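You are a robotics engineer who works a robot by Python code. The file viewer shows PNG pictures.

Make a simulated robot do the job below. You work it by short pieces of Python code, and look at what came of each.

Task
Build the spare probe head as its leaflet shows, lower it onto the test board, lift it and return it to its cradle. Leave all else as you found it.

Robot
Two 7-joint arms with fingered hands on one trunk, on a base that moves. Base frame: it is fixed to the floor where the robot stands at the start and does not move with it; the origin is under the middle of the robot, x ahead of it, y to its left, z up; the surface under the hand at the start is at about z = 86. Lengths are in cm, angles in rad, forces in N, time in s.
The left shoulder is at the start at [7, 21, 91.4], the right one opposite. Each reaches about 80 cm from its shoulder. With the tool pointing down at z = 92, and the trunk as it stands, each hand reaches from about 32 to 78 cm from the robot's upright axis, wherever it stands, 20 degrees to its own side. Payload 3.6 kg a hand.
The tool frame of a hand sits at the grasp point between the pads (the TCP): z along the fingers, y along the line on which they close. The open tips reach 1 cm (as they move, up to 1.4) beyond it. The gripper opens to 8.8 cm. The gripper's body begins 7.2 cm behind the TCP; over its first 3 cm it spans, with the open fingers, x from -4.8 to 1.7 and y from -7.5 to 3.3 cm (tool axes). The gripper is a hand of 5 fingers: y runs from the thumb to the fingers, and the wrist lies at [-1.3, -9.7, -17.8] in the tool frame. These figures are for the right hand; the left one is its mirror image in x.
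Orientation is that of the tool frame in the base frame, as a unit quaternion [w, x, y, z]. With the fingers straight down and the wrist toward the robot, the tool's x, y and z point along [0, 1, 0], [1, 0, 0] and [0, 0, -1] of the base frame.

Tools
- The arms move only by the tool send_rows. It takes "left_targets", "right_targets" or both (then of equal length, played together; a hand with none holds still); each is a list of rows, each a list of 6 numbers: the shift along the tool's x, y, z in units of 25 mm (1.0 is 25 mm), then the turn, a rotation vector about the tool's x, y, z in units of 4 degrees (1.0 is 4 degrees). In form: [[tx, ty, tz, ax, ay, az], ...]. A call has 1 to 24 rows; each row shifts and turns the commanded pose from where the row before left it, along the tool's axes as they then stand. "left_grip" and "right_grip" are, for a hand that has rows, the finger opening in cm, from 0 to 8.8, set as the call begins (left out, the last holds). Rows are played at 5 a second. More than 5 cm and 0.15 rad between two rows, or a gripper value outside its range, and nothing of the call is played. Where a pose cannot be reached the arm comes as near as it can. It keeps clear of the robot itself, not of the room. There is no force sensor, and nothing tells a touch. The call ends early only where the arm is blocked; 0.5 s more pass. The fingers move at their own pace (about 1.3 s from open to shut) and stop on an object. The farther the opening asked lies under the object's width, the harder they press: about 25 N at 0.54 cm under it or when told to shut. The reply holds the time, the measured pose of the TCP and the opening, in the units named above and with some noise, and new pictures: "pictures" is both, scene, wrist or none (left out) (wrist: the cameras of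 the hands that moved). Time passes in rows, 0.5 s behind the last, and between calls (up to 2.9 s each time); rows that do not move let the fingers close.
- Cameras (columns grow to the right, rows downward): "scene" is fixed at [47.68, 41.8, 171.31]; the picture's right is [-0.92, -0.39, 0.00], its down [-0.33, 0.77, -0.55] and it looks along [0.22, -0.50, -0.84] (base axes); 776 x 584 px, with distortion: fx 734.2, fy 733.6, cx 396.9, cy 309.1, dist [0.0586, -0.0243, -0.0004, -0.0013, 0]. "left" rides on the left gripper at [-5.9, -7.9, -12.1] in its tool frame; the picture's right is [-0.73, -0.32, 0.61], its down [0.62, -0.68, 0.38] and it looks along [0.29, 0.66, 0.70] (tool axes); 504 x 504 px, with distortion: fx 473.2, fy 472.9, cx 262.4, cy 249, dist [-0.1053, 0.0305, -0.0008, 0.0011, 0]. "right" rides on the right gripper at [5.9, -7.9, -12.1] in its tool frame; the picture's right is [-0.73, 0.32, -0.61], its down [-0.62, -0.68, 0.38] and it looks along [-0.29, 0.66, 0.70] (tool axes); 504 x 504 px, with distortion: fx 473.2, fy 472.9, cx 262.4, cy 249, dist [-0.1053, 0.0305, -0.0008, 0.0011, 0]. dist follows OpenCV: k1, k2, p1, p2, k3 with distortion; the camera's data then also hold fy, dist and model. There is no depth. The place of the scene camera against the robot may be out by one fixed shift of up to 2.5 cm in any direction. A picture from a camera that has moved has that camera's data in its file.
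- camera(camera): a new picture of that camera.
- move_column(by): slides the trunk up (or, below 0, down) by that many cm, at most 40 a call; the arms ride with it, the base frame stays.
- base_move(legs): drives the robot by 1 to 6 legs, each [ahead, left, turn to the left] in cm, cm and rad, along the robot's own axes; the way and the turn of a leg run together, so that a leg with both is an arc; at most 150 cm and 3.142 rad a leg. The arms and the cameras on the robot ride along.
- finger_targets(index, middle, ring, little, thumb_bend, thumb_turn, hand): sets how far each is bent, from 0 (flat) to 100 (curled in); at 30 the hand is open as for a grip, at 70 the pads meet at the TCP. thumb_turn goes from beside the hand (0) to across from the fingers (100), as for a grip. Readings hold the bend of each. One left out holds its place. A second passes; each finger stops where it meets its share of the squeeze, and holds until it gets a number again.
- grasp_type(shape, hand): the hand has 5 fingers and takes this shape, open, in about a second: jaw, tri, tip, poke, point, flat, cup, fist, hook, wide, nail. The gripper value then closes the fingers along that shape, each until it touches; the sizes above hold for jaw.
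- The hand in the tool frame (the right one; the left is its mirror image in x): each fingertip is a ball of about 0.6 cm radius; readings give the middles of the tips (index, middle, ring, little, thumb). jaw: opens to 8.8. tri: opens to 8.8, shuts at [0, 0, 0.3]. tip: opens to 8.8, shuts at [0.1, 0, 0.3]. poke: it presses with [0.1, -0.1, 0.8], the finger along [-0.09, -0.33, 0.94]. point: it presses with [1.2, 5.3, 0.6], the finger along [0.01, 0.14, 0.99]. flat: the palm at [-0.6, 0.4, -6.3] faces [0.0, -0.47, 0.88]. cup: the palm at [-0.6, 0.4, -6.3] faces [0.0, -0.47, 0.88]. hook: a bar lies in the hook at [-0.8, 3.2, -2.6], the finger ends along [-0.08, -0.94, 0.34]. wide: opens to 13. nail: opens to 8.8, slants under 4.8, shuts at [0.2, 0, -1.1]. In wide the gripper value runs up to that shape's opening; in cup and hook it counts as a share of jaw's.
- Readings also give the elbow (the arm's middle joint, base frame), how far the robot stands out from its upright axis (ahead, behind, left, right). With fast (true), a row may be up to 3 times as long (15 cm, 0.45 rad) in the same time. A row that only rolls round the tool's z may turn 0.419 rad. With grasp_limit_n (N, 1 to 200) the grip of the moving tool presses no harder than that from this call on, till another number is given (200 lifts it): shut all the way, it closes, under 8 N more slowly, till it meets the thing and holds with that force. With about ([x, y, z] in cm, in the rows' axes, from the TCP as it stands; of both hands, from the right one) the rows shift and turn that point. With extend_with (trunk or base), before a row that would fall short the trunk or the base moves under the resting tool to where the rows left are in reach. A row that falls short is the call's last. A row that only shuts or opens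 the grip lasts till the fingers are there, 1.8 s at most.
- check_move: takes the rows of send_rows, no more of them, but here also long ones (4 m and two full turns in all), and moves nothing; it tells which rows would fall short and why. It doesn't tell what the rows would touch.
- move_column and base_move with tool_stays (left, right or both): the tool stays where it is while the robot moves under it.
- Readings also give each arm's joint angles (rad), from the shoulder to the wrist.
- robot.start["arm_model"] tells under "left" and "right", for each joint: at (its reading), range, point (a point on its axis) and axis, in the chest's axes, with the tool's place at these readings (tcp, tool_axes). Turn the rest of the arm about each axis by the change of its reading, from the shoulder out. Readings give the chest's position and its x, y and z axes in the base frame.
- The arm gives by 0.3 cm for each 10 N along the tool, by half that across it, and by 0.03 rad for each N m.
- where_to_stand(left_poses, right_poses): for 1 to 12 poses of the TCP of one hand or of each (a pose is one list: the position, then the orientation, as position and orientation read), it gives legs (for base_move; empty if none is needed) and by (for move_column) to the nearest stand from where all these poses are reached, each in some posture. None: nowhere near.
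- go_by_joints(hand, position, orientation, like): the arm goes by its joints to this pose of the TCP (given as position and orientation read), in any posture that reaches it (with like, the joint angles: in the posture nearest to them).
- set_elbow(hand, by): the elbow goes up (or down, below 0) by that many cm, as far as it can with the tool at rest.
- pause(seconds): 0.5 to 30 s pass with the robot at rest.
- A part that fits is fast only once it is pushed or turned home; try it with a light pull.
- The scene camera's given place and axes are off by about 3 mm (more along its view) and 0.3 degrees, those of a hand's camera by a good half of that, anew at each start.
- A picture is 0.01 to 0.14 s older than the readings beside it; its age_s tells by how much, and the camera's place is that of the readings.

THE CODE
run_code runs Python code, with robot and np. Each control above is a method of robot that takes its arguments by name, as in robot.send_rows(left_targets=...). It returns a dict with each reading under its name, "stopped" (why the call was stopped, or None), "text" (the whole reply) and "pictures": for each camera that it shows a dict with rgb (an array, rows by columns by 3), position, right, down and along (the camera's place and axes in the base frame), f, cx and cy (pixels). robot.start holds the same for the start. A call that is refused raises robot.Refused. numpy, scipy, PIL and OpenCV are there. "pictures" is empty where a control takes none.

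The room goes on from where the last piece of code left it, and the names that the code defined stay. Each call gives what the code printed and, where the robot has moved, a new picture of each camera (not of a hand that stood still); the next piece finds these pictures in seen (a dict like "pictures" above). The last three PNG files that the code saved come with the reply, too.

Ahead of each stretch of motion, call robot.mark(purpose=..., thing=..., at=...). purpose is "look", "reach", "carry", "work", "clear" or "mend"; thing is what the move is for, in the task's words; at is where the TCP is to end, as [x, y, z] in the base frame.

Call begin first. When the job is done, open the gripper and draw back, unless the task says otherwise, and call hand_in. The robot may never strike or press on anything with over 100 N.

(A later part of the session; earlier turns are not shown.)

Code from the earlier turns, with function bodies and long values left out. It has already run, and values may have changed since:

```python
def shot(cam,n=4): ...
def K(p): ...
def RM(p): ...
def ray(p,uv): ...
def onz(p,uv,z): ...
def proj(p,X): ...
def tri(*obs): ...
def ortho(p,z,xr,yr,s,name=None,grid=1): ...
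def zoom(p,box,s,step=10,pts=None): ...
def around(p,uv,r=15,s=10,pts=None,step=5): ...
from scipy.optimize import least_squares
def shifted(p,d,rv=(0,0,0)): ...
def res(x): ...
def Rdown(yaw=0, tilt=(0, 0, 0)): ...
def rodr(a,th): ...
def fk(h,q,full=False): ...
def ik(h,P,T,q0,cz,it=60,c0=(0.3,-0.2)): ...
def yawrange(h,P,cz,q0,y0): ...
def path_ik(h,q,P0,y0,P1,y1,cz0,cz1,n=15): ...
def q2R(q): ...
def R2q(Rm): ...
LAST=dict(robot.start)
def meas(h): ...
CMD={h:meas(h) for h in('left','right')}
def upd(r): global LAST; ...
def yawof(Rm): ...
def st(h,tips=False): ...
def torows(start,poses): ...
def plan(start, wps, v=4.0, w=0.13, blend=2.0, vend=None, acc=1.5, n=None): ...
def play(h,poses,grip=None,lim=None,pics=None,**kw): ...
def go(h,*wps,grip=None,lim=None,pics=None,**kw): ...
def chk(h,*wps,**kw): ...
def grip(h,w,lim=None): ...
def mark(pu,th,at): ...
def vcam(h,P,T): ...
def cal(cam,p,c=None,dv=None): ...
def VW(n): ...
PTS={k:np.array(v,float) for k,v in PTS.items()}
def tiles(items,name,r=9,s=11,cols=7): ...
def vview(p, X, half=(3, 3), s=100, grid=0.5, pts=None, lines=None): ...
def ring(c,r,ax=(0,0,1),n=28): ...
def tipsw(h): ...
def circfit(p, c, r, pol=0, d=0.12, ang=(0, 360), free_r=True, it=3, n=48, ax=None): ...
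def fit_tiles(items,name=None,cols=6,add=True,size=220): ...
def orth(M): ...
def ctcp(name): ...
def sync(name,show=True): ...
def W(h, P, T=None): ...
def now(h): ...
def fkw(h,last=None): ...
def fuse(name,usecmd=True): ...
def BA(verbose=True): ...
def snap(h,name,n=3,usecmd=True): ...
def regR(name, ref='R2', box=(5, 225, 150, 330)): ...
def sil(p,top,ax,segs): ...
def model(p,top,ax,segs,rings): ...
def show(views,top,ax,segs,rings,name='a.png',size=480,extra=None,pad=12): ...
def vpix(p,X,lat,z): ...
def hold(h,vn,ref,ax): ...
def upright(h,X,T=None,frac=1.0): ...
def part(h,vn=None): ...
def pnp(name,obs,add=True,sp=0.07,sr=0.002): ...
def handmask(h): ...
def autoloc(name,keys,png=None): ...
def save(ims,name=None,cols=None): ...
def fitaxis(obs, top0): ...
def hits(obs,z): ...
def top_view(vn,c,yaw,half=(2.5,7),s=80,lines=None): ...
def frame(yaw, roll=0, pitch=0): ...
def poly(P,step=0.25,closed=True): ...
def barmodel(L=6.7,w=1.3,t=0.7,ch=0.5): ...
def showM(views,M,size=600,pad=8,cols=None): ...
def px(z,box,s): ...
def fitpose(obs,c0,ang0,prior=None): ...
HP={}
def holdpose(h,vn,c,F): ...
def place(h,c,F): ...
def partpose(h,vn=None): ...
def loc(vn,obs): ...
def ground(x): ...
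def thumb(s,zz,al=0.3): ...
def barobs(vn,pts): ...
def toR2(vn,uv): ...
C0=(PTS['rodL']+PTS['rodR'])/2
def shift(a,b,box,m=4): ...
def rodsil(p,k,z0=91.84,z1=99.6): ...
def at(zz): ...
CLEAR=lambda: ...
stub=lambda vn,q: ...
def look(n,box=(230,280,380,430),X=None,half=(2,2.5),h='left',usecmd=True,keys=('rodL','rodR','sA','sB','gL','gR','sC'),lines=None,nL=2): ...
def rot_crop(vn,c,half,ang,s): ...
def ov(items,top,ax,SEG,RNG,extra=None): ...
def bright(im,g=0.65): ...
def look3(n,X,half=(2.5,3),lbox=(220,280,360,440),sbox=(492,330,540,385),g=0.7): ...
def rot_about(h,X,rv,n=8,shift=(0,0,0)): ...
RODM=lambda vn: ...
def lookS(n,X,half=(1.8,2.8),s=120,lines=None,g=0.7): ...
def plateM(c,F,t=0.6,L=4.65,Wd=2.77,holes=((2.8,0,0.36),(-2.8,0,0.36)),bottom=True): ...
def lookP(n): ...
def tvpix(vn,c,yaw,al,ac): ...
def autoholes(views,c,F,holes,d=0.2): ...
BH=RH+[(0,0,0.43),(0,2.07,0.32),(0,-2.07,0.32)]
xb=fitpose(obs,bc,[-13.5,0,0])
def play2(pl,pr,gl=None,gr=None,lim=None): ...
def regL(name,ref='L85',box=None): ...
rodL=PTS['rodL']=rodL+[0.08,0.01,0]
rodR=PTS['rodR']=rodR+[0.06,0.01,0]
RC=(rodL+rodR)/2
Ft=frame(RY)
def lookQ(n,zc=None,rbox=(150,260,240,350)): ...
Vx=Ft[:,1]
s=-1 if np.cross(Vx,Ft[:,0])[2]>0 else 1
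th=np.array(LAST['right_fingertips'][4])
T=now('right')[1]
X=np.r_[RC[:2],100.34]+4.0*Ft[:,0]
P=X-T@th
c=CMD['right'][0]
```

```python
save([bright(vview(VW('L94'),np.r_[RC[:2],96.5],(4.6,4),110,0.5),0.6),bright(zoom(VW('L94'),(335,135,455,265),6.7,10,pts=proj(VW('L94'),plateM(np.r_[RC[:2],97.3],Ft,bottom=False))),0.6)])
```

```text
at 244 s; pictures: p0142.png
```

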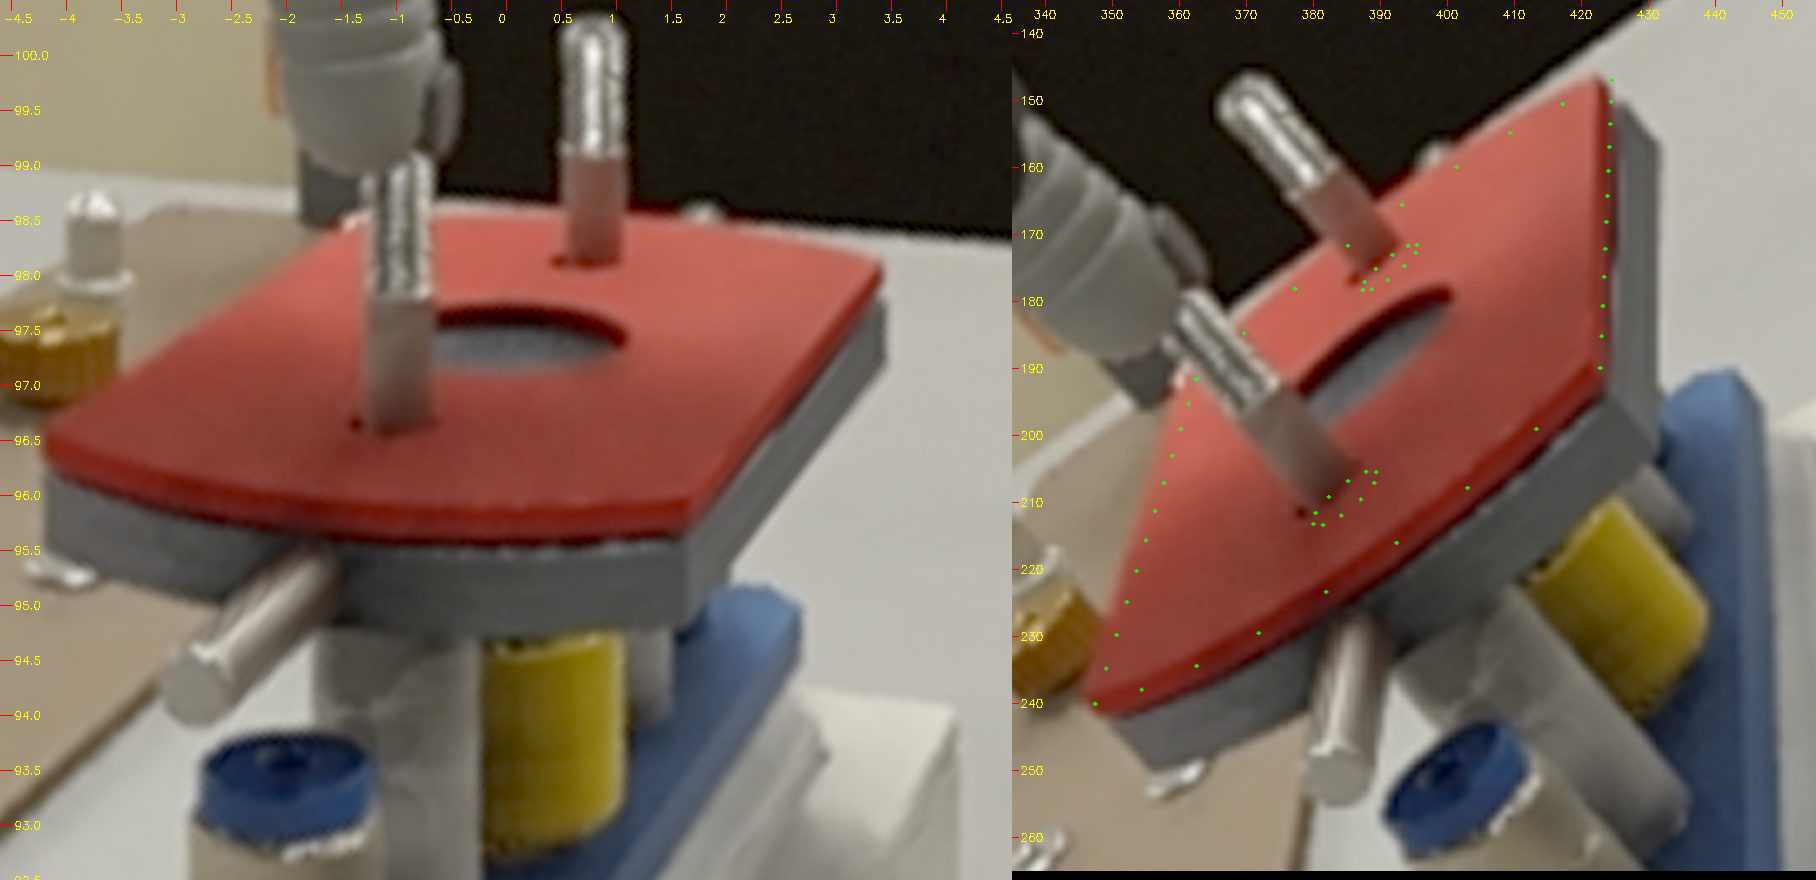

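```python
Fb=frame(xb[3]); Tb=Rdown(xb[3],(0,2,0)); tgt=xb[:3]+0.4*Fb[:,0]+[0,0,-0.45]
mark('reach','black plate',tgt)
c=CMD['right'][0]
go('right',c+[0.5,-0.3,1.8],(np.array([63,-8,100.5]),Tb),W('right',tgt+[0,0.3,5],Tb),W('right',tgt+[0,0,2.4],Tb),v=4,blend=2.5); st('right')
snap('right','R95',3); sync('R95'); snap('left','L95',2); regL('L95'); snap('scene','S95',2)
showM(['R95','L95'],plateM(xb[:3],Fb,t=1.3,holes=BH),size=700)
```

```text
right t 246.4 p [ 65.82 -16.9   90.75] yaw -13.6 err [-0.043  0.089 -0.096] rot [ 0.14  0.21 -0.08] w 7.62 q [1.974, 0.504, -2.178, 1.436, 1.344, -0.935, 1.316] cz 107.37
R95 tcp [ 65.83  -16.944  90.777] yaw -13.6 off [-0.033  0.045 -0.069] [ 0.09  0.2  -0.07] reading-cam [-0.01   0.044 -0.027]
shift 0.11 0.68 q 0.92
at 246 s; pictures: scene, right, p0143.png
```

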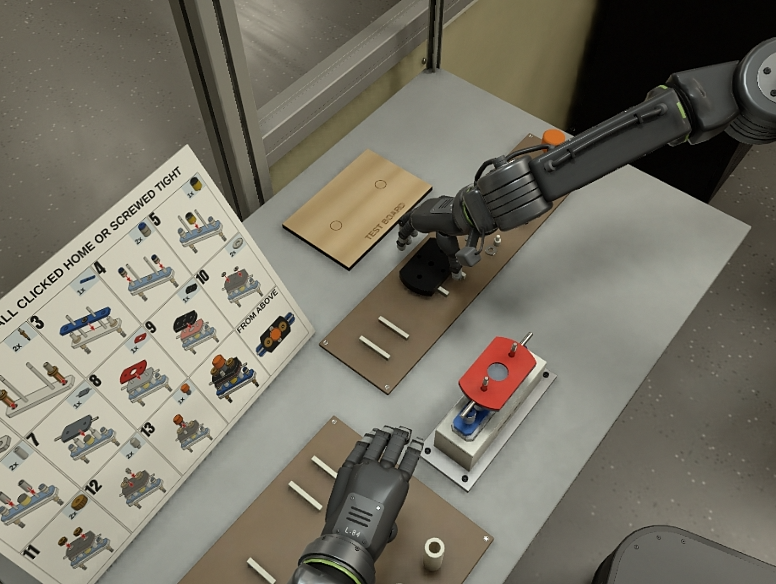

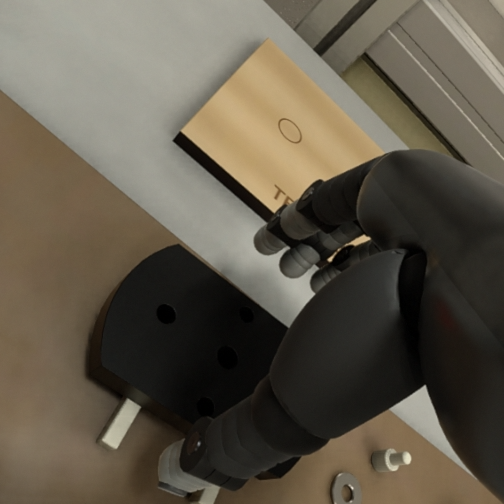

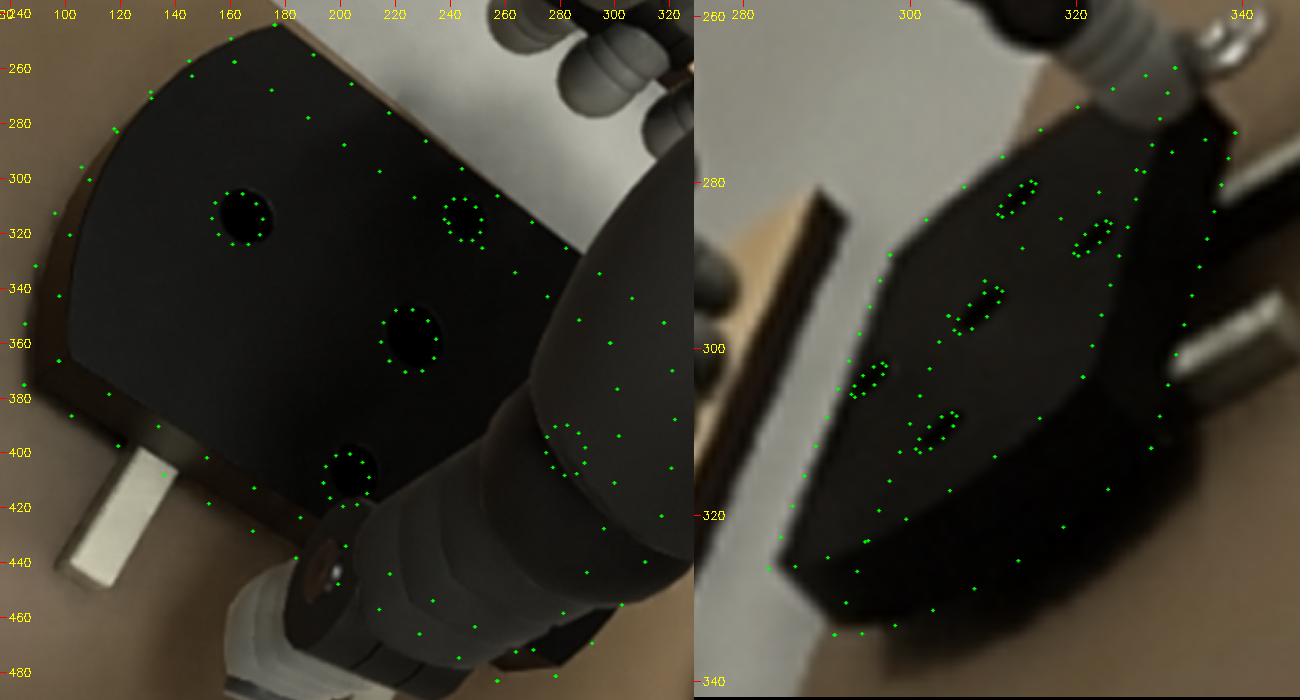

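```python
go('right',W('right',tgt+[0.04,-0.05,0],Tb),v=1.0); st('right')
grip('right',5.0,14); st('right',True)
snap('right','R96',2); sync('R96'); holdpose('right','R96',xb[:3]+[0.05,-0.05,0],Fb)
mark('carry','black plate',(C0[0],C0[1],98.3))
go('right',CMD['right'][0]+[0,0,1.5],v=0.8); st('right',True)
snap('right','R97',2); sync('R97'); snap('left','L97',2); regL('L97')
c,F=partpose('right','R97')
showM(['R96'],plateM(xb[:3]+[0.05,-0.05,0],Fb,t=1.3,holes=BH),size=620)
showM(['R97','L97'],plateM(c,F,t=1.3,holes=BH),size=620)
```

```text
right t 247.4 p [ 65.98 -17.13  88.48] yaw -13.6 err [0.049 0.014 0.02 ] rot [ 0.22  0.26 -0.3 ] w 7.62 q [1.908, 0.522, -2.14, 1.433, 1.278, -0.937, 1.332] cz 107.33
right t 248.8 p [ 65.98 -17.14  88.47] yaw -13.6 err [0.049 0.004 0.01 ] rot [ 0.22  0.26 -0.3 ] w 5.04 q [1.908, 0.522, -2.14, 1.433, 1.276, -0.937, 1.332] cz 107.33
  tips [[0.52, 3.24, 0.3], [-0.96, 3.16, 0.32], [-2.28, 3.22, 0.12], [-3.56, 2.83, -0.96], [0.11, -3.18, 0.28]] bend [46.0, 46.0, 46.0, 52.0, 48.0, 99.0]
R96 tcp [ 65.909 -17.163  88.472] yaw -13.6 off [-0.022 -0.019  0.011] [ 0.17  0.18 -0.22] reading-cam [ 0.071  0.023 -0.002]
in hand [-0.324 -0.015 -0.382] [-0.005 -2.087 -0.144]
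right t 250.0 p [ 66.08 -17.21  89.98] yaw -13.6 err [ 0.149 -0.066  0.02 ] rot [ 0.38  0.24 -0.3 ] w 5.15 q [1.927, 0.527, -2.124, 1.435, 1.299, -0.958, 1.309] cz 107.33
  tips [[0.5, 3.22, 0.41], [-0.94, 3.14, 0.4], [-2.28, 3.22, 0.12], [-3.56, 2.83, -0.96], [0.03, -3.23, 0.25]] bend [46.0, 46.0, 46.0, 52.0, 48.0, 100.0]
R97 tcp [ 65.973 -17.179  89.953] yaw -13.5 off [ 0.042 -0.035 -0.007] [ 0.21  0.18 -0.19] reading-cam [ 0.107 -0.031  0.027]
shift 0.69 0.11 q 0.92
at 250 s; pictures: scene, right, p0144.png, p0145.png
```

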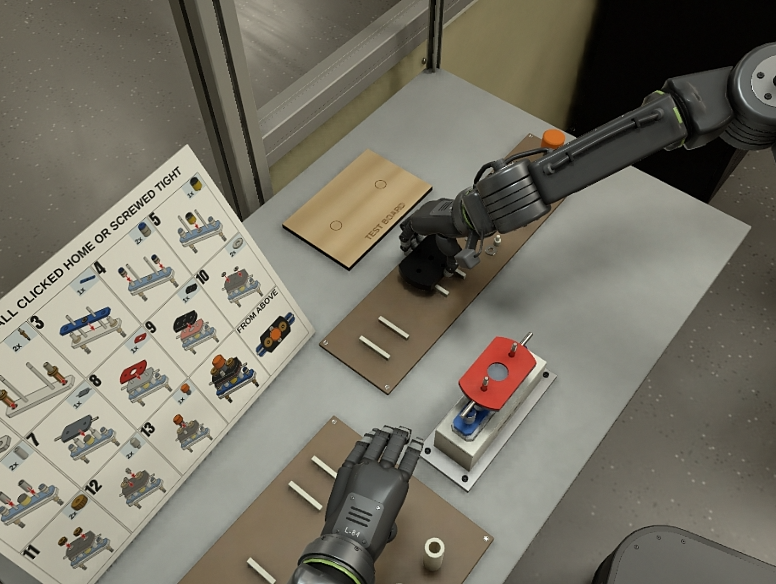

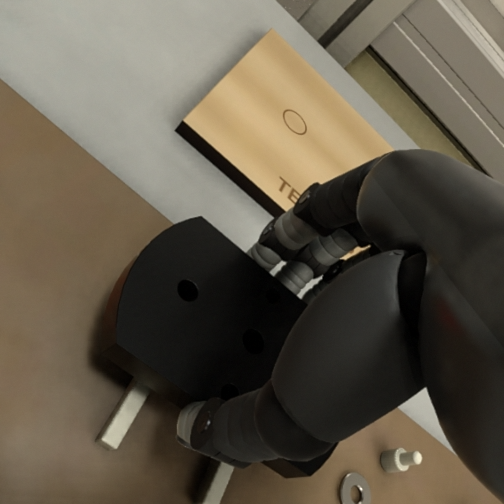

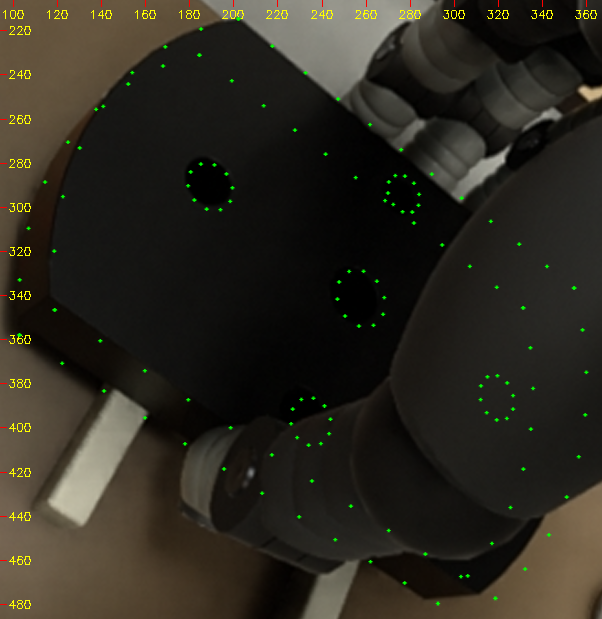

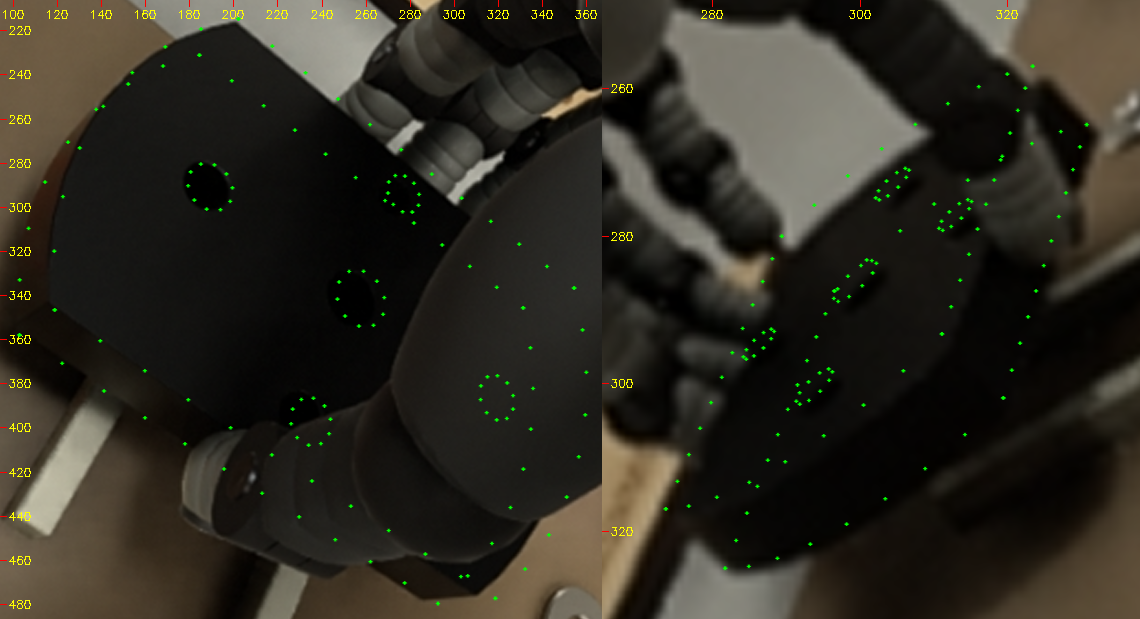

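```python
HP['right']=(HP['right'][0]+[0.05,0,0.12],HP['right'][1])
c=CMD['right'][0]
go('right',c+[-1,1,7],place('right',np.r_[56.5,-6,103.2],Ft),place('right',RC+[0,0,3.1],Ft),place('right',RC+[0,0,1.9],Ft),v=3.0,blend=2.5,acc=1.0)
st('right',True)
snap('right','R98',4); snap('left','L98',4); regL('L98'); snap('scene','S98',3); autoloc('R98',['sB','sC']); sync('R98')
c,F=partpose('right','R98'); print(c-RC)
def br(im,g=0.45): return bright(im,g)
save([br(zoom(VW('L98'),(295,90,405,215),7,10)),br(zoom(VW('R98'),(90,200,370,495),3,20))])
save([br(vview(VW('L98'),rodL+[0,0,0.7],(3.5,2.4),140,0.5,lines=[ring(rodL,0.22,n=8),ring(rodR,0.22,n=8)])),br(zoom(VW('S98'),(455,330,545,405),9,5))])
```

```text
right t 253.4 p [ 51.18   0.06 101.44] yaw -15.5 err [ 0.151 -0.125  0.036] rot [-0.11  0.01 -0.06] w 5.16 q [2.354, 0.204, -2.079, 1.785, 1.609, -1.215, 1.775] cz 107.46
  tips [[0.45, 3.27, 0.29], [-0.9, 3.25, 0.33], [-2.29, 3.27, 0.07], [-3.56, 2.83, -0.96], [0.03, -3.23, 0.25]] bend [46.0, 46.0, 47.0, 52.0, 47.0, 100.0]
shift 0.13 -0.02 q 0.95
R98 dv [ 0.02 -0.02  0.03] [-0.03 -0.04 -0.01] {'sB': 0.1, 'sC': 0.1}
R98 tcp [ 51.139   0.072 101.444] yaw -15.6 off [ 0.111 -0.112  0.04 ] [-0.15 -0.02 -0.11] reading-cam [ 0.041 -0.012 -0.004]
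[ 0.068 -0.076  1.948]
at 253 s; pictures: scene, right, p0146.png, p0147.png
```

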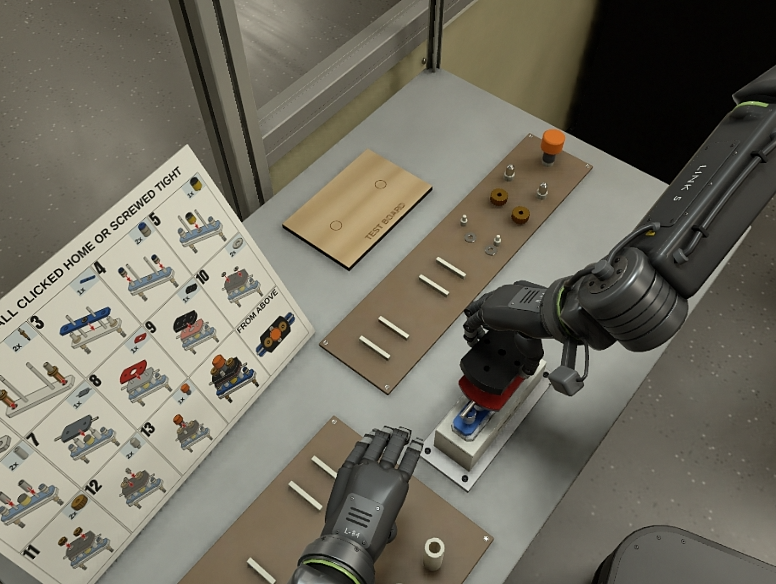

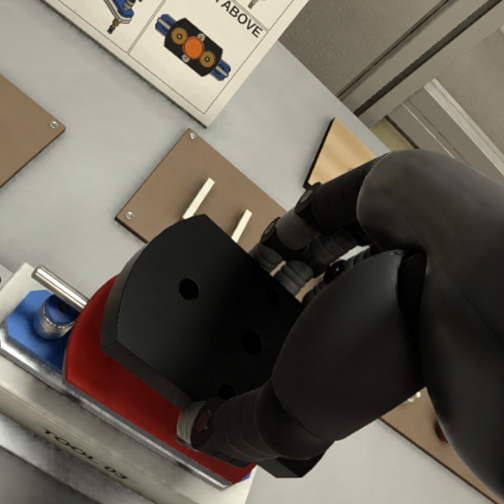

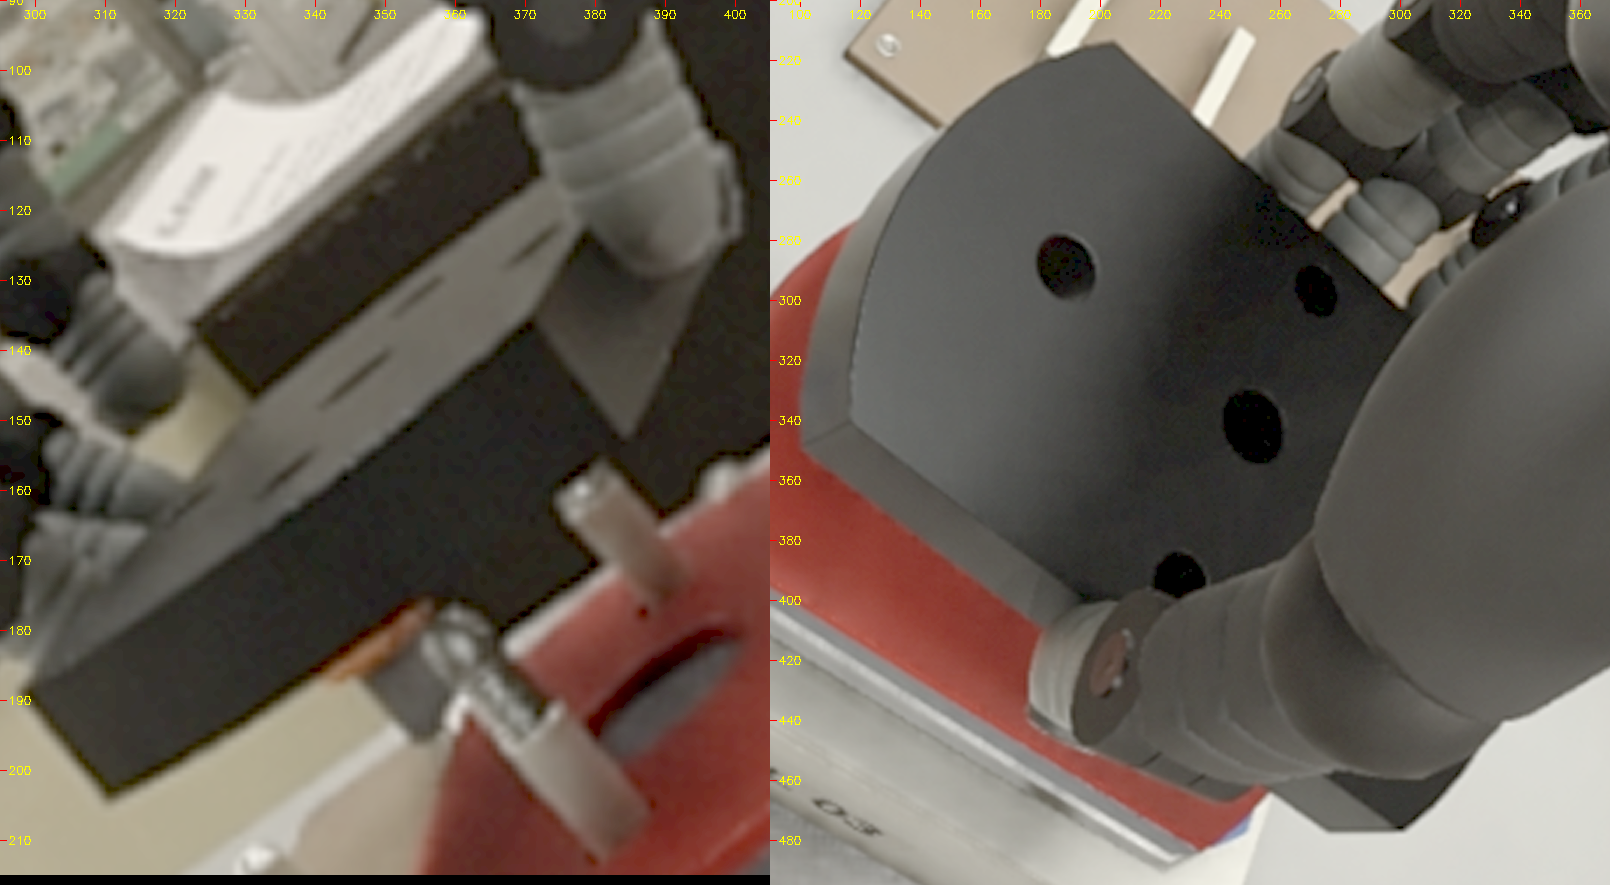

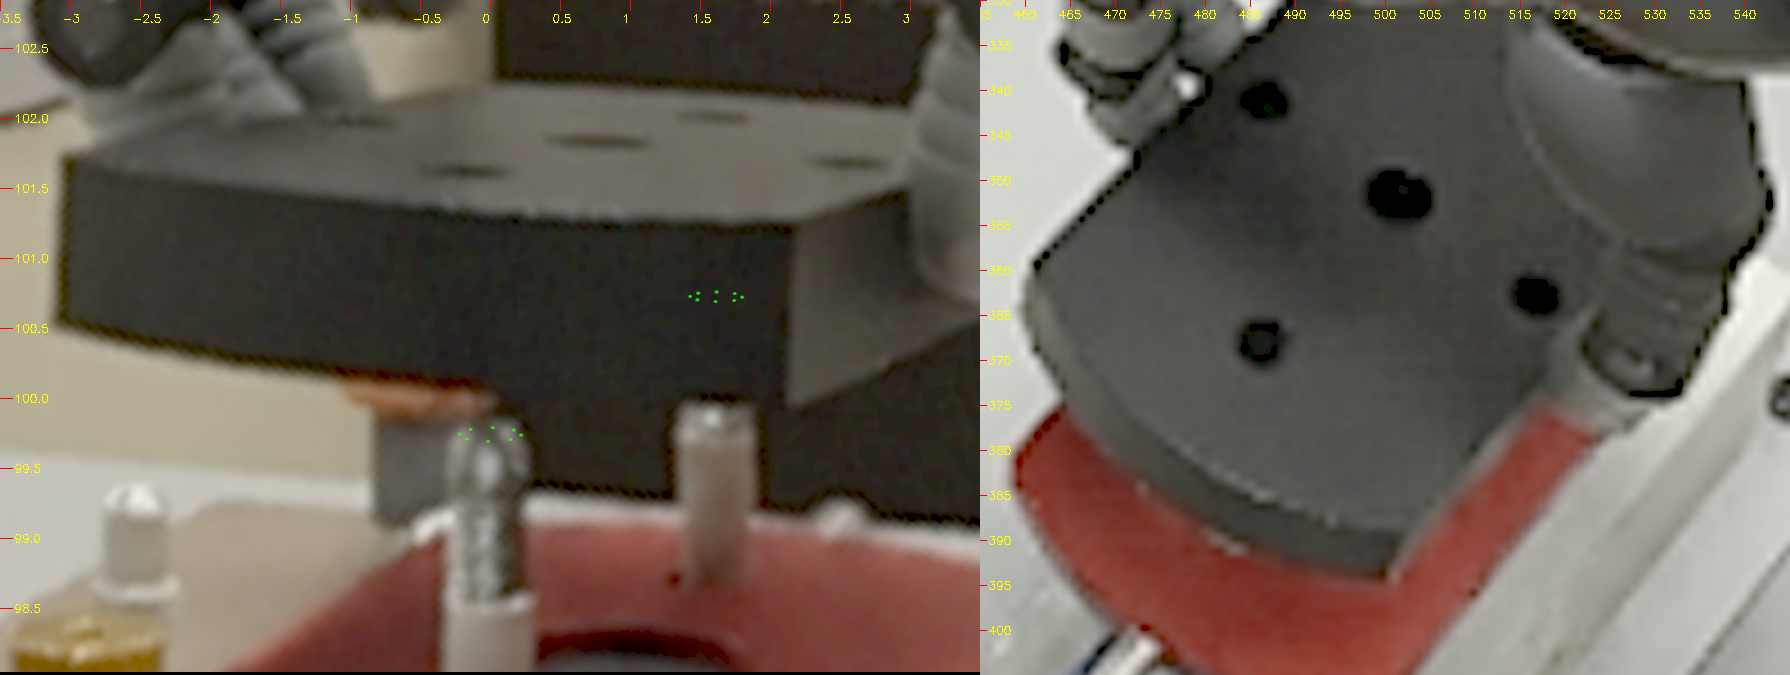

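```python
def bobs(a,w,t): return [('L98',(2.8,0,0),(335.6,157.9)),('L98',(-2.8,0,0),(354.5,132.6)),('L98',(0,0,0),(345.7,144)),('L98',(0,-2.07,0),(371,124.7)),
('L98',(a,w,0),(299.3,188.3)),('L98',(a,w,-t),(310.5,204)),('L98',(a,-w,0),(371.3,135.3)),('L98',(a,-w,-t),(384.5,152.8)),
('R98',(2.8,0,0),(188.7,288.7)),('R98',(0,0,0),(250.8,342)),('R98',(0,2.07,0),(272,297)),('R98',(a,w,0),(204.5,214)),('R98',(a,-w,0),(117.3,340.3)),('R98',(a,-w,-t),(100.5,348.5)),('R98',(-a,-w,0),(301,477)),('R98',(-a,-w,-t),(276,477)),
('S98',(2.8,0,0),(486.3,368)),('S98',(0,0,0),(501.6,351.8)),('S98',(0,2.07,0),(486.5,341.3)),('S98',(0,-2.07,0),(516.9,362.8))]
def f(z):
    F=frame(*z[3:6]); return np.concatenate([proj(VW(v),z[:3]+F@np.array(m))-np.array(uv) for v,m,uv in bobs(*z[6:])])
s=least_squares(f,np.r_[c,-15,0,0,3.74,2.75,1.25],loss='soft_l1'); x=s.x[:6]; print(s.x.round(2),s.fun.round(1)); BA_,BW,BT=s.x[6:]
F=frame(*x[3:]); print('holes top',x[:3]+2.8*F[:,0]-rodL,x[:3]-2.8*F[:,0]-rodR)
p=VW('R98'); save([br(zoom(p,(20,250,160,420),5,20,pts=proj(p,np.r_[plateM(np.r_[RC[:2],97.02],Ft),plateM(np.r_[RC[:2],97.4],Ft,bottom=False),[PTS['gP']]])),0.7)])
```

```text
[ 51.1   -0.25 101.42 -17.26  -1.54   3.5    3.72   2.74   1.25] [ 0.1  0.1 -0.1  0.   0.1  0.3  0.6  0.3 -1.6 -0.   0.1  0.  -1.3 -0.3 -0.7  0.1 -0.8  0.3  0.1  0.3  0.5 -0.7 -0.1  0.4 -0.  -0.1 -0.   0.5 -0.
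  0.   0.   0.2  0.   0.1 -0.2  0.  -0.3 -0.3 -0.   0.1]
holes top [ 0.199 -0.164  1.844] [ 0.05  -0.098  1.497]
at 253 s; pictures: p0148.png
```

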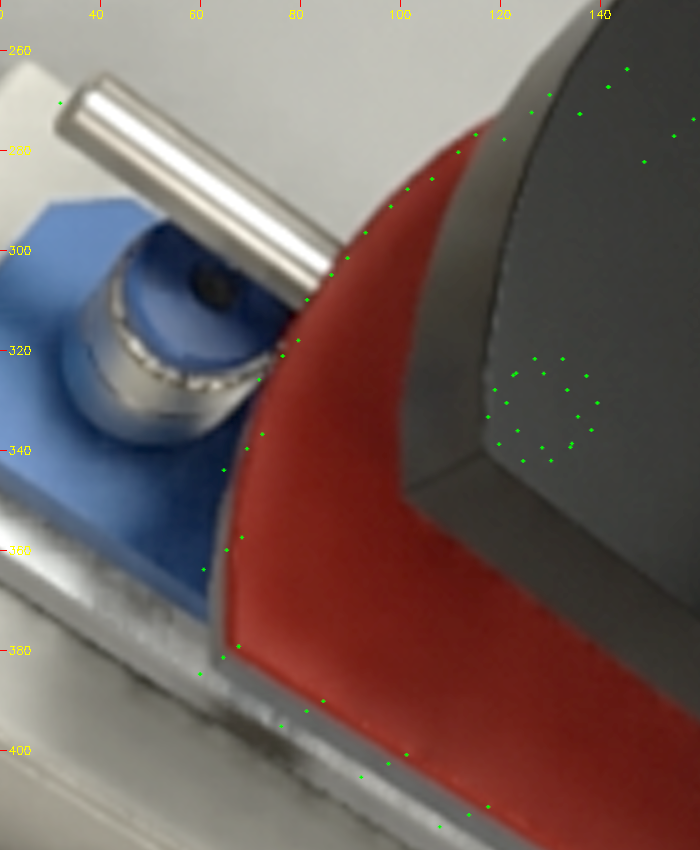

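```python
holdpose('right','R98',x[:3],F)
go('right',place('right',RC+[0,0.02,1.48],Ft),v=0.3,w=0.025); st('right')
def lookB(n):
    snap('right',f'R{n}',3); snap('left',f'L{n}',4); regL(f'L{n}'); snap('scene',f'S{n}',3); autoloc(f'R{n}',['sB','sC']); sync(f'R{n}')
    c,F=partpose('right',f'R{n}'); print('part',c-RC); M=plateM(c,F,t=BT,Wd=BW,L=4.62,holes=BH)
    save([br(vview(VW(f'L{n}'),np.r_[rodL[:2],c[2]-0.9],(3.4,2.4),130,0.5,lines=[M[-50:],ring(rodL,0.22,n=8),ring(rodR,0.22,n=8)])),br(zoom(VW(f'R{n}'),(90,200,300,420),2.84,20,pts=proj(VW(f'R{n}'),M))),br(zoom(VW(f'S{n}'),(470,335,525,395),8,5,pts=proj(VW(f'S{n}'),M[-50:])))])
lookB(99)
```

```text
in hand [-0.321  0.053  0.015] [-1.331  1.681  1.622]
right t 254.6 p [ 50.99   0.19 101.29] yaw -13.9 err [ 0.095 -0.148  0.095] rot [-0.01  0.28 -0.11] w 5.16 q [2.339, 0.182, -2.066, 1.742, 1.651, -1.246, 1.686] cz 107.46
shift 0.05 -0.16 q 0.94
R99 dv [0.02 0.02 0.01] [-0.05  0.02 -0.01] {'sB': 0.1, 'sC': 0.0}
R99 tcp [ 50.954   0.3   101.258] yaw -13.9 off [ 0.059 -0.038  0.062] [ 0.06  0.15 -0.08] reading-cam [ 0.036 -0.11   0.032]
part [-0.052  0.095  1.501]
at 255 s; pictures: scene, right, p0149.png
```

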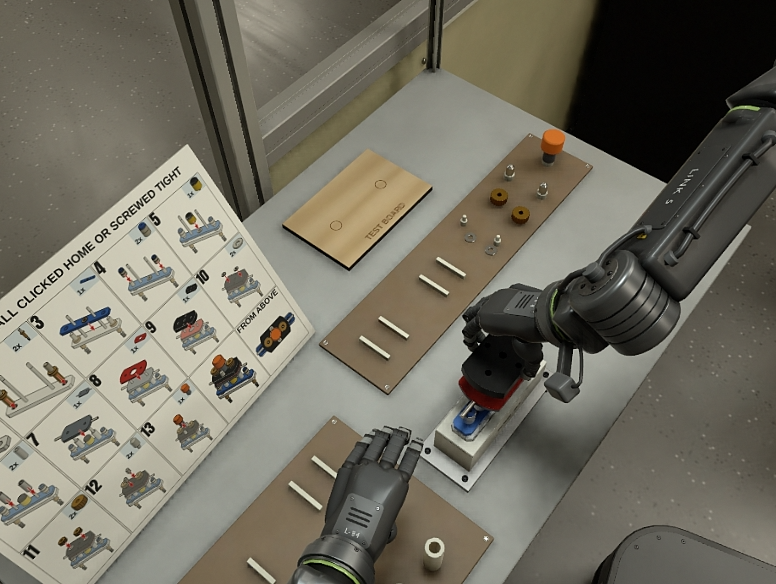

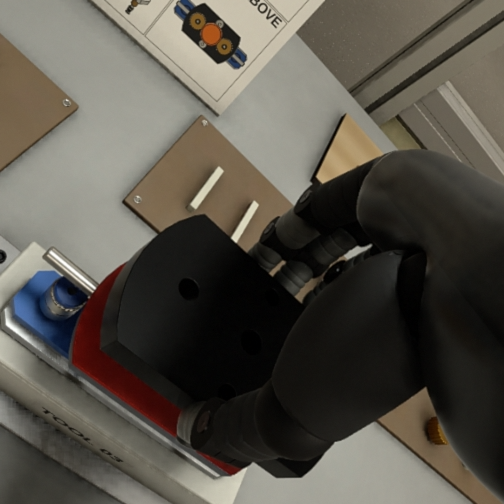

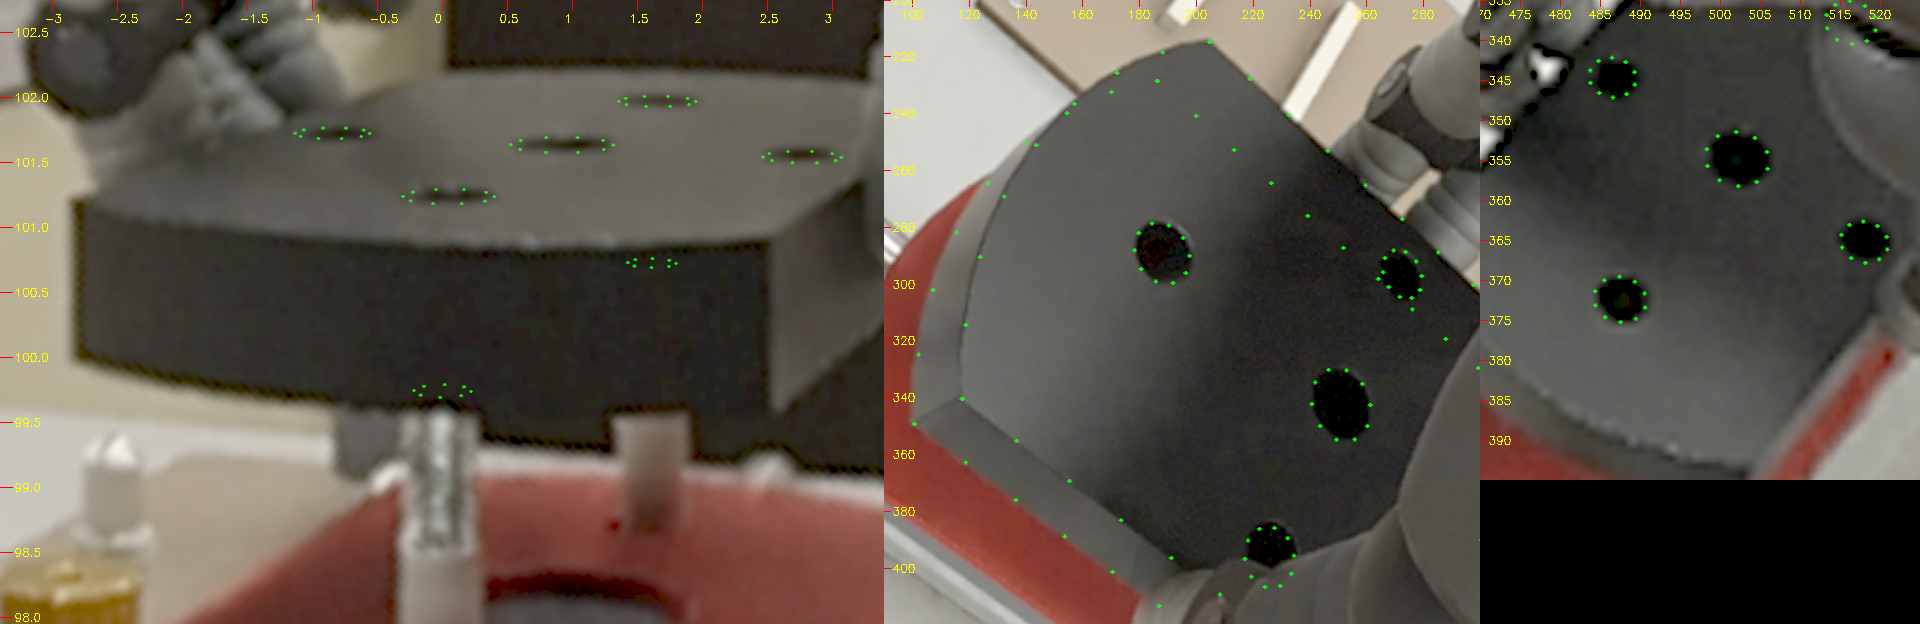

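```python
d=np.array([0.06,-0.03,0]); c,T=CMD['right']
play('right',[(c+d+[0,0,-0.08],T),(c+d+[0,0,-0.25],T),(c+d+[0,0,-0.55],T),(c+d+[0,0,-0.9],T)])
st('right'); lookB(100)
```

```text
right t 255.8 p [ 50.97   0.41 100.3 ] yaw -13.8 err [0.015 0.102 0.005] rot [-0.12  0.05 -0.02] w 5.13 q [2.325, 0.176, -2.075, 1.756, 1.632, -1.237, 1.71] cz 107.45
shift 0.2 -0.15 q 0.93
R100 dv [-0.03 -0.01 -0.02] [0.07 0.01 0.03] {'sB': 0.0, 'sC': 0.1}
R100 tcp [ 50.905   0.347 100.29 ] yaw -13.9 off [-0.05   0.04  -0.006] [-0.06  0.17 -0.11] reading-cam [0.065 0.063 0.01 ]
part [-0.101  0.142  0.534]
at 256 s; pictures: scene, right, p0150.png
```

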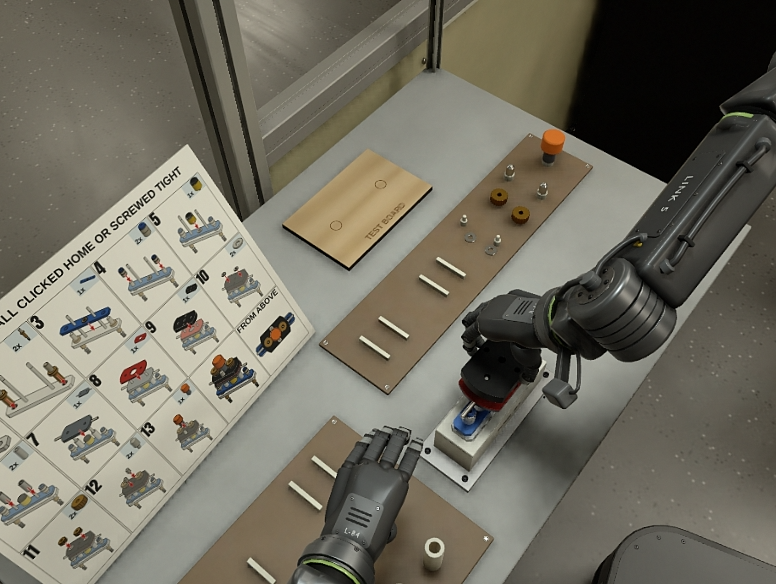

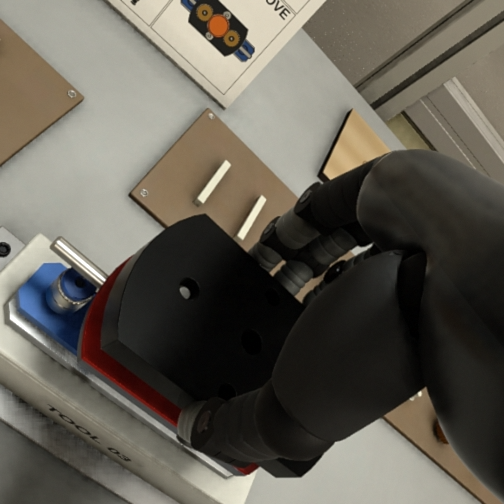

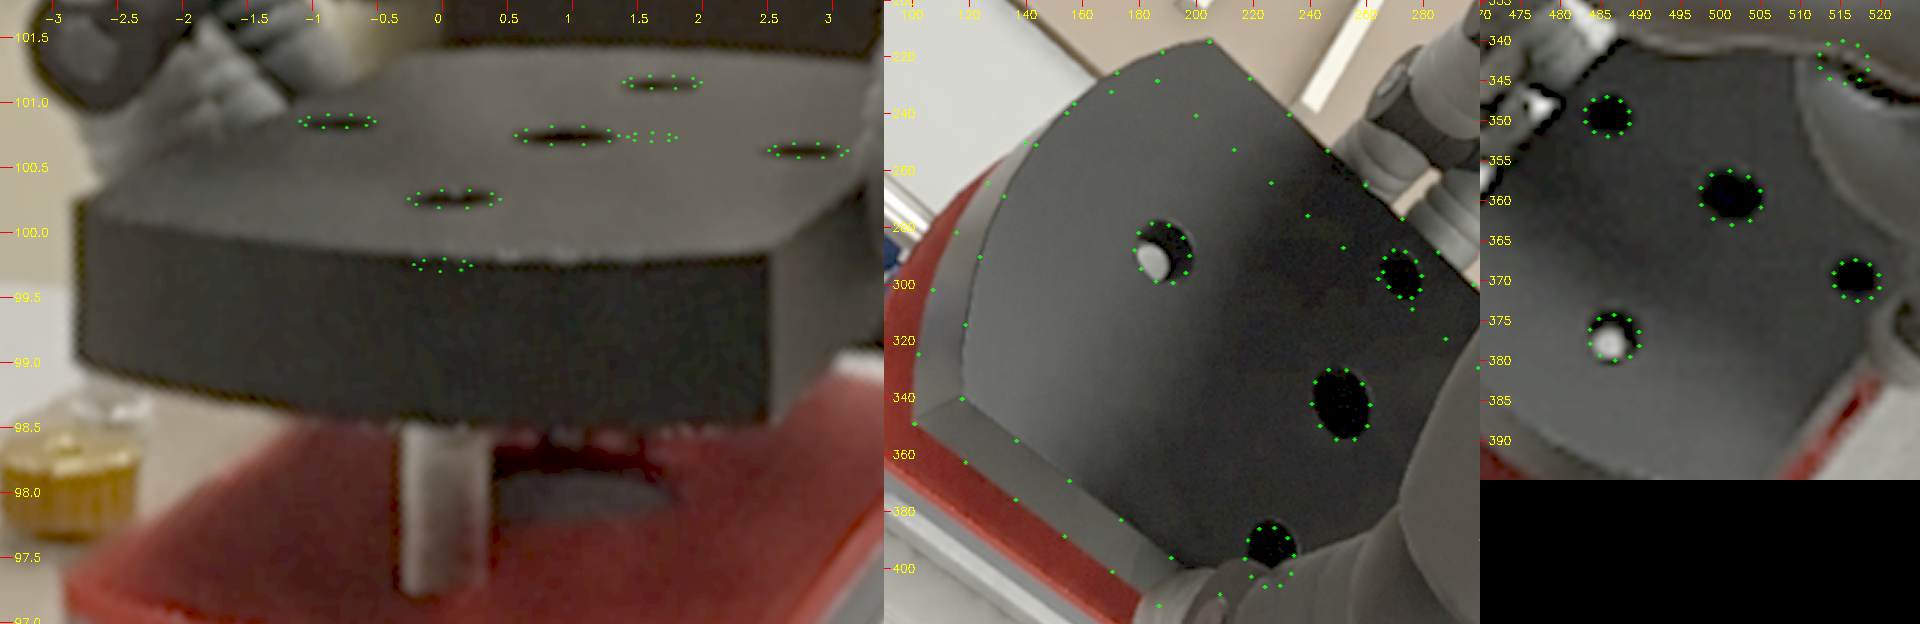

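```python
go('right',CMD['right'][0]+[0.05,-0.07,-1.6],v=0.4); st('right'); lookB(101)
```

```text
right t 257.1 p [51.    0.27 98.91] yaw -13.9 err [-0.005  0.032  0.215] rot [ 0.06  0.19 -0.11] w 5.14 q [2.3, 0.173, -2.089, 1.77, 1.6, -1.22, 1.74] cz 107.45
shift 0.19 -0.2 q 0.92
R101 dv [-0.01  0.01  0.02] [-0.02  0.01  0.02] {'sB': 0.2, 'sC': 0.2}
R101 tcp [51.001  0.265 98.797] yaw -13.9 off [-0.004  0.027  0.101] [ 0.04  0.14 -0.08] reading-cam [-0.001  0.005  0.113]
part [-0.005  0.06  -0.96 ]
at 257 s; pictures: scene, right, p0151.png
```

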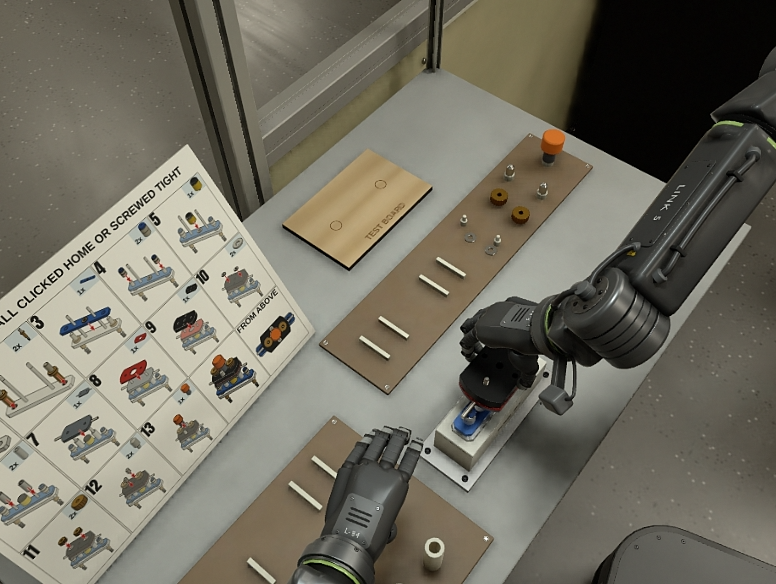

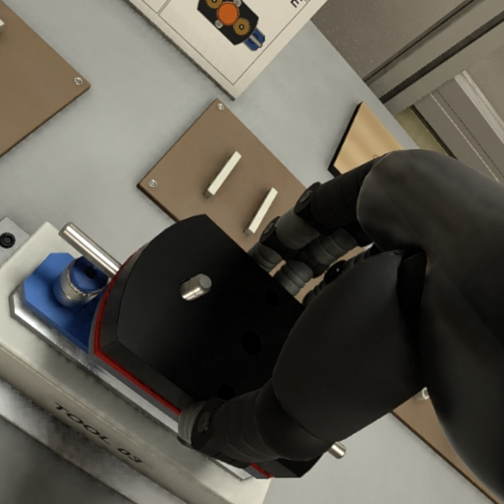

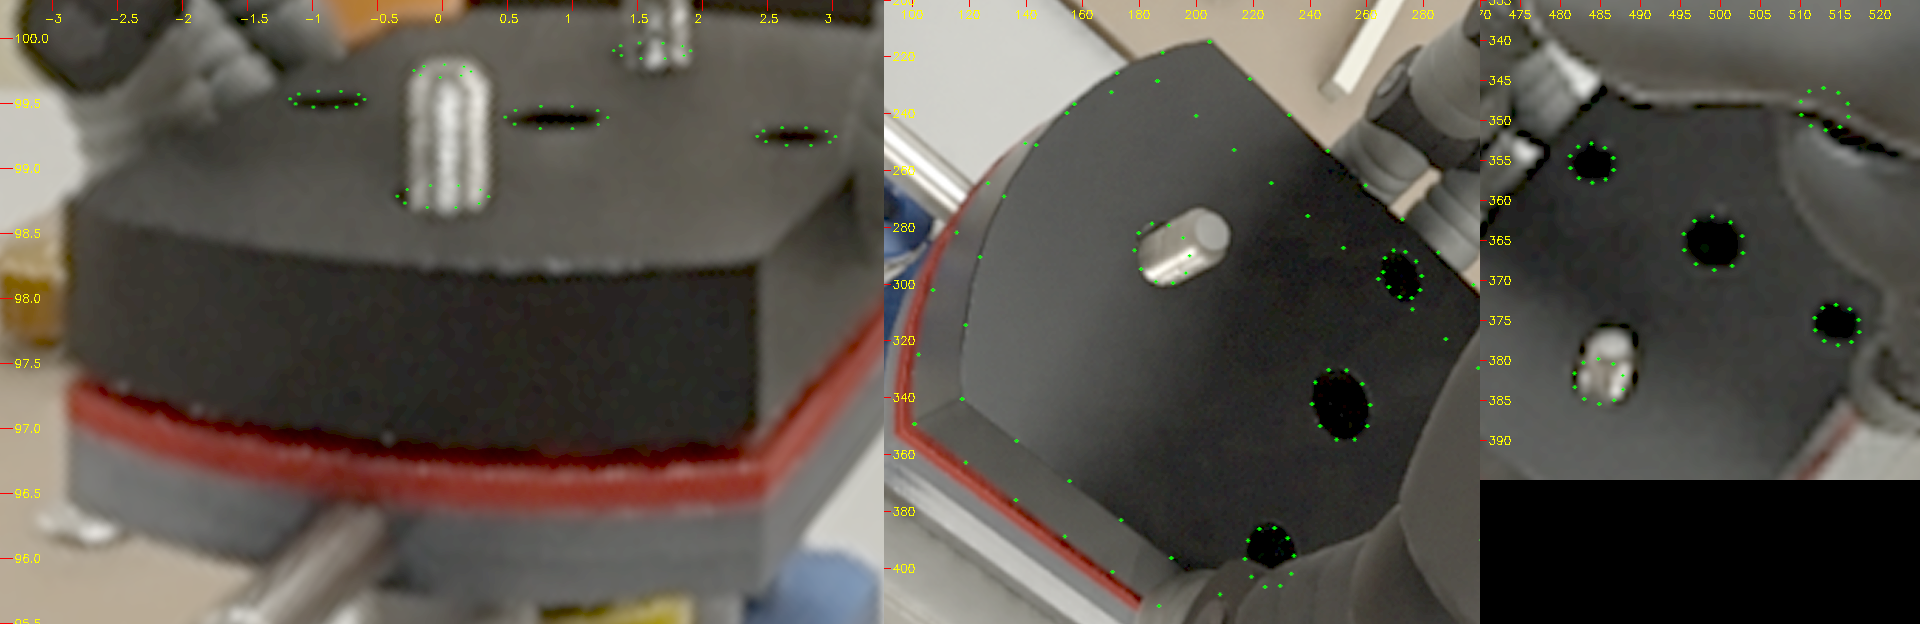

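```python
mark('clear','black plate',CMD['right'][0]+[0,0,3])
grip('right',7.0)
snap('right','R102',3); snap('left','L102',4); regL('L102'); snap('scene','S102',4); autoloc('R102',['sB','sC']); sync('R102')
save([br(vview(VW('L102'),np.r_[RC[:2],97.3],(4.6,3.5),110,0.5))])
wc=np.array([61.5,-25.5,86.85])
save([top_view(v,wc,-15,(5,4),70) for v in ('S102','L74','L76')]+[top_view(v,wc,-15,(5,4),70) for v in ('R94','R97','L102')],cols=3)
```

```text
shift 0.2 -0.09 q 0.93
R102 dv [-0.04  0.   -0.01] [0.03 0.02 0.04] {'sB': 0.2, 'sC': 0.2}
R102 tcp [50.944  0.288 98.761] yaw -13.9 off [-0.061  0.051  0.065] [ 0.04  0.21 -0.09] reading-cam [0.066 0.062 0.079]
at 258 s; pictures: scene, right, p0152.png, p0153.png
```

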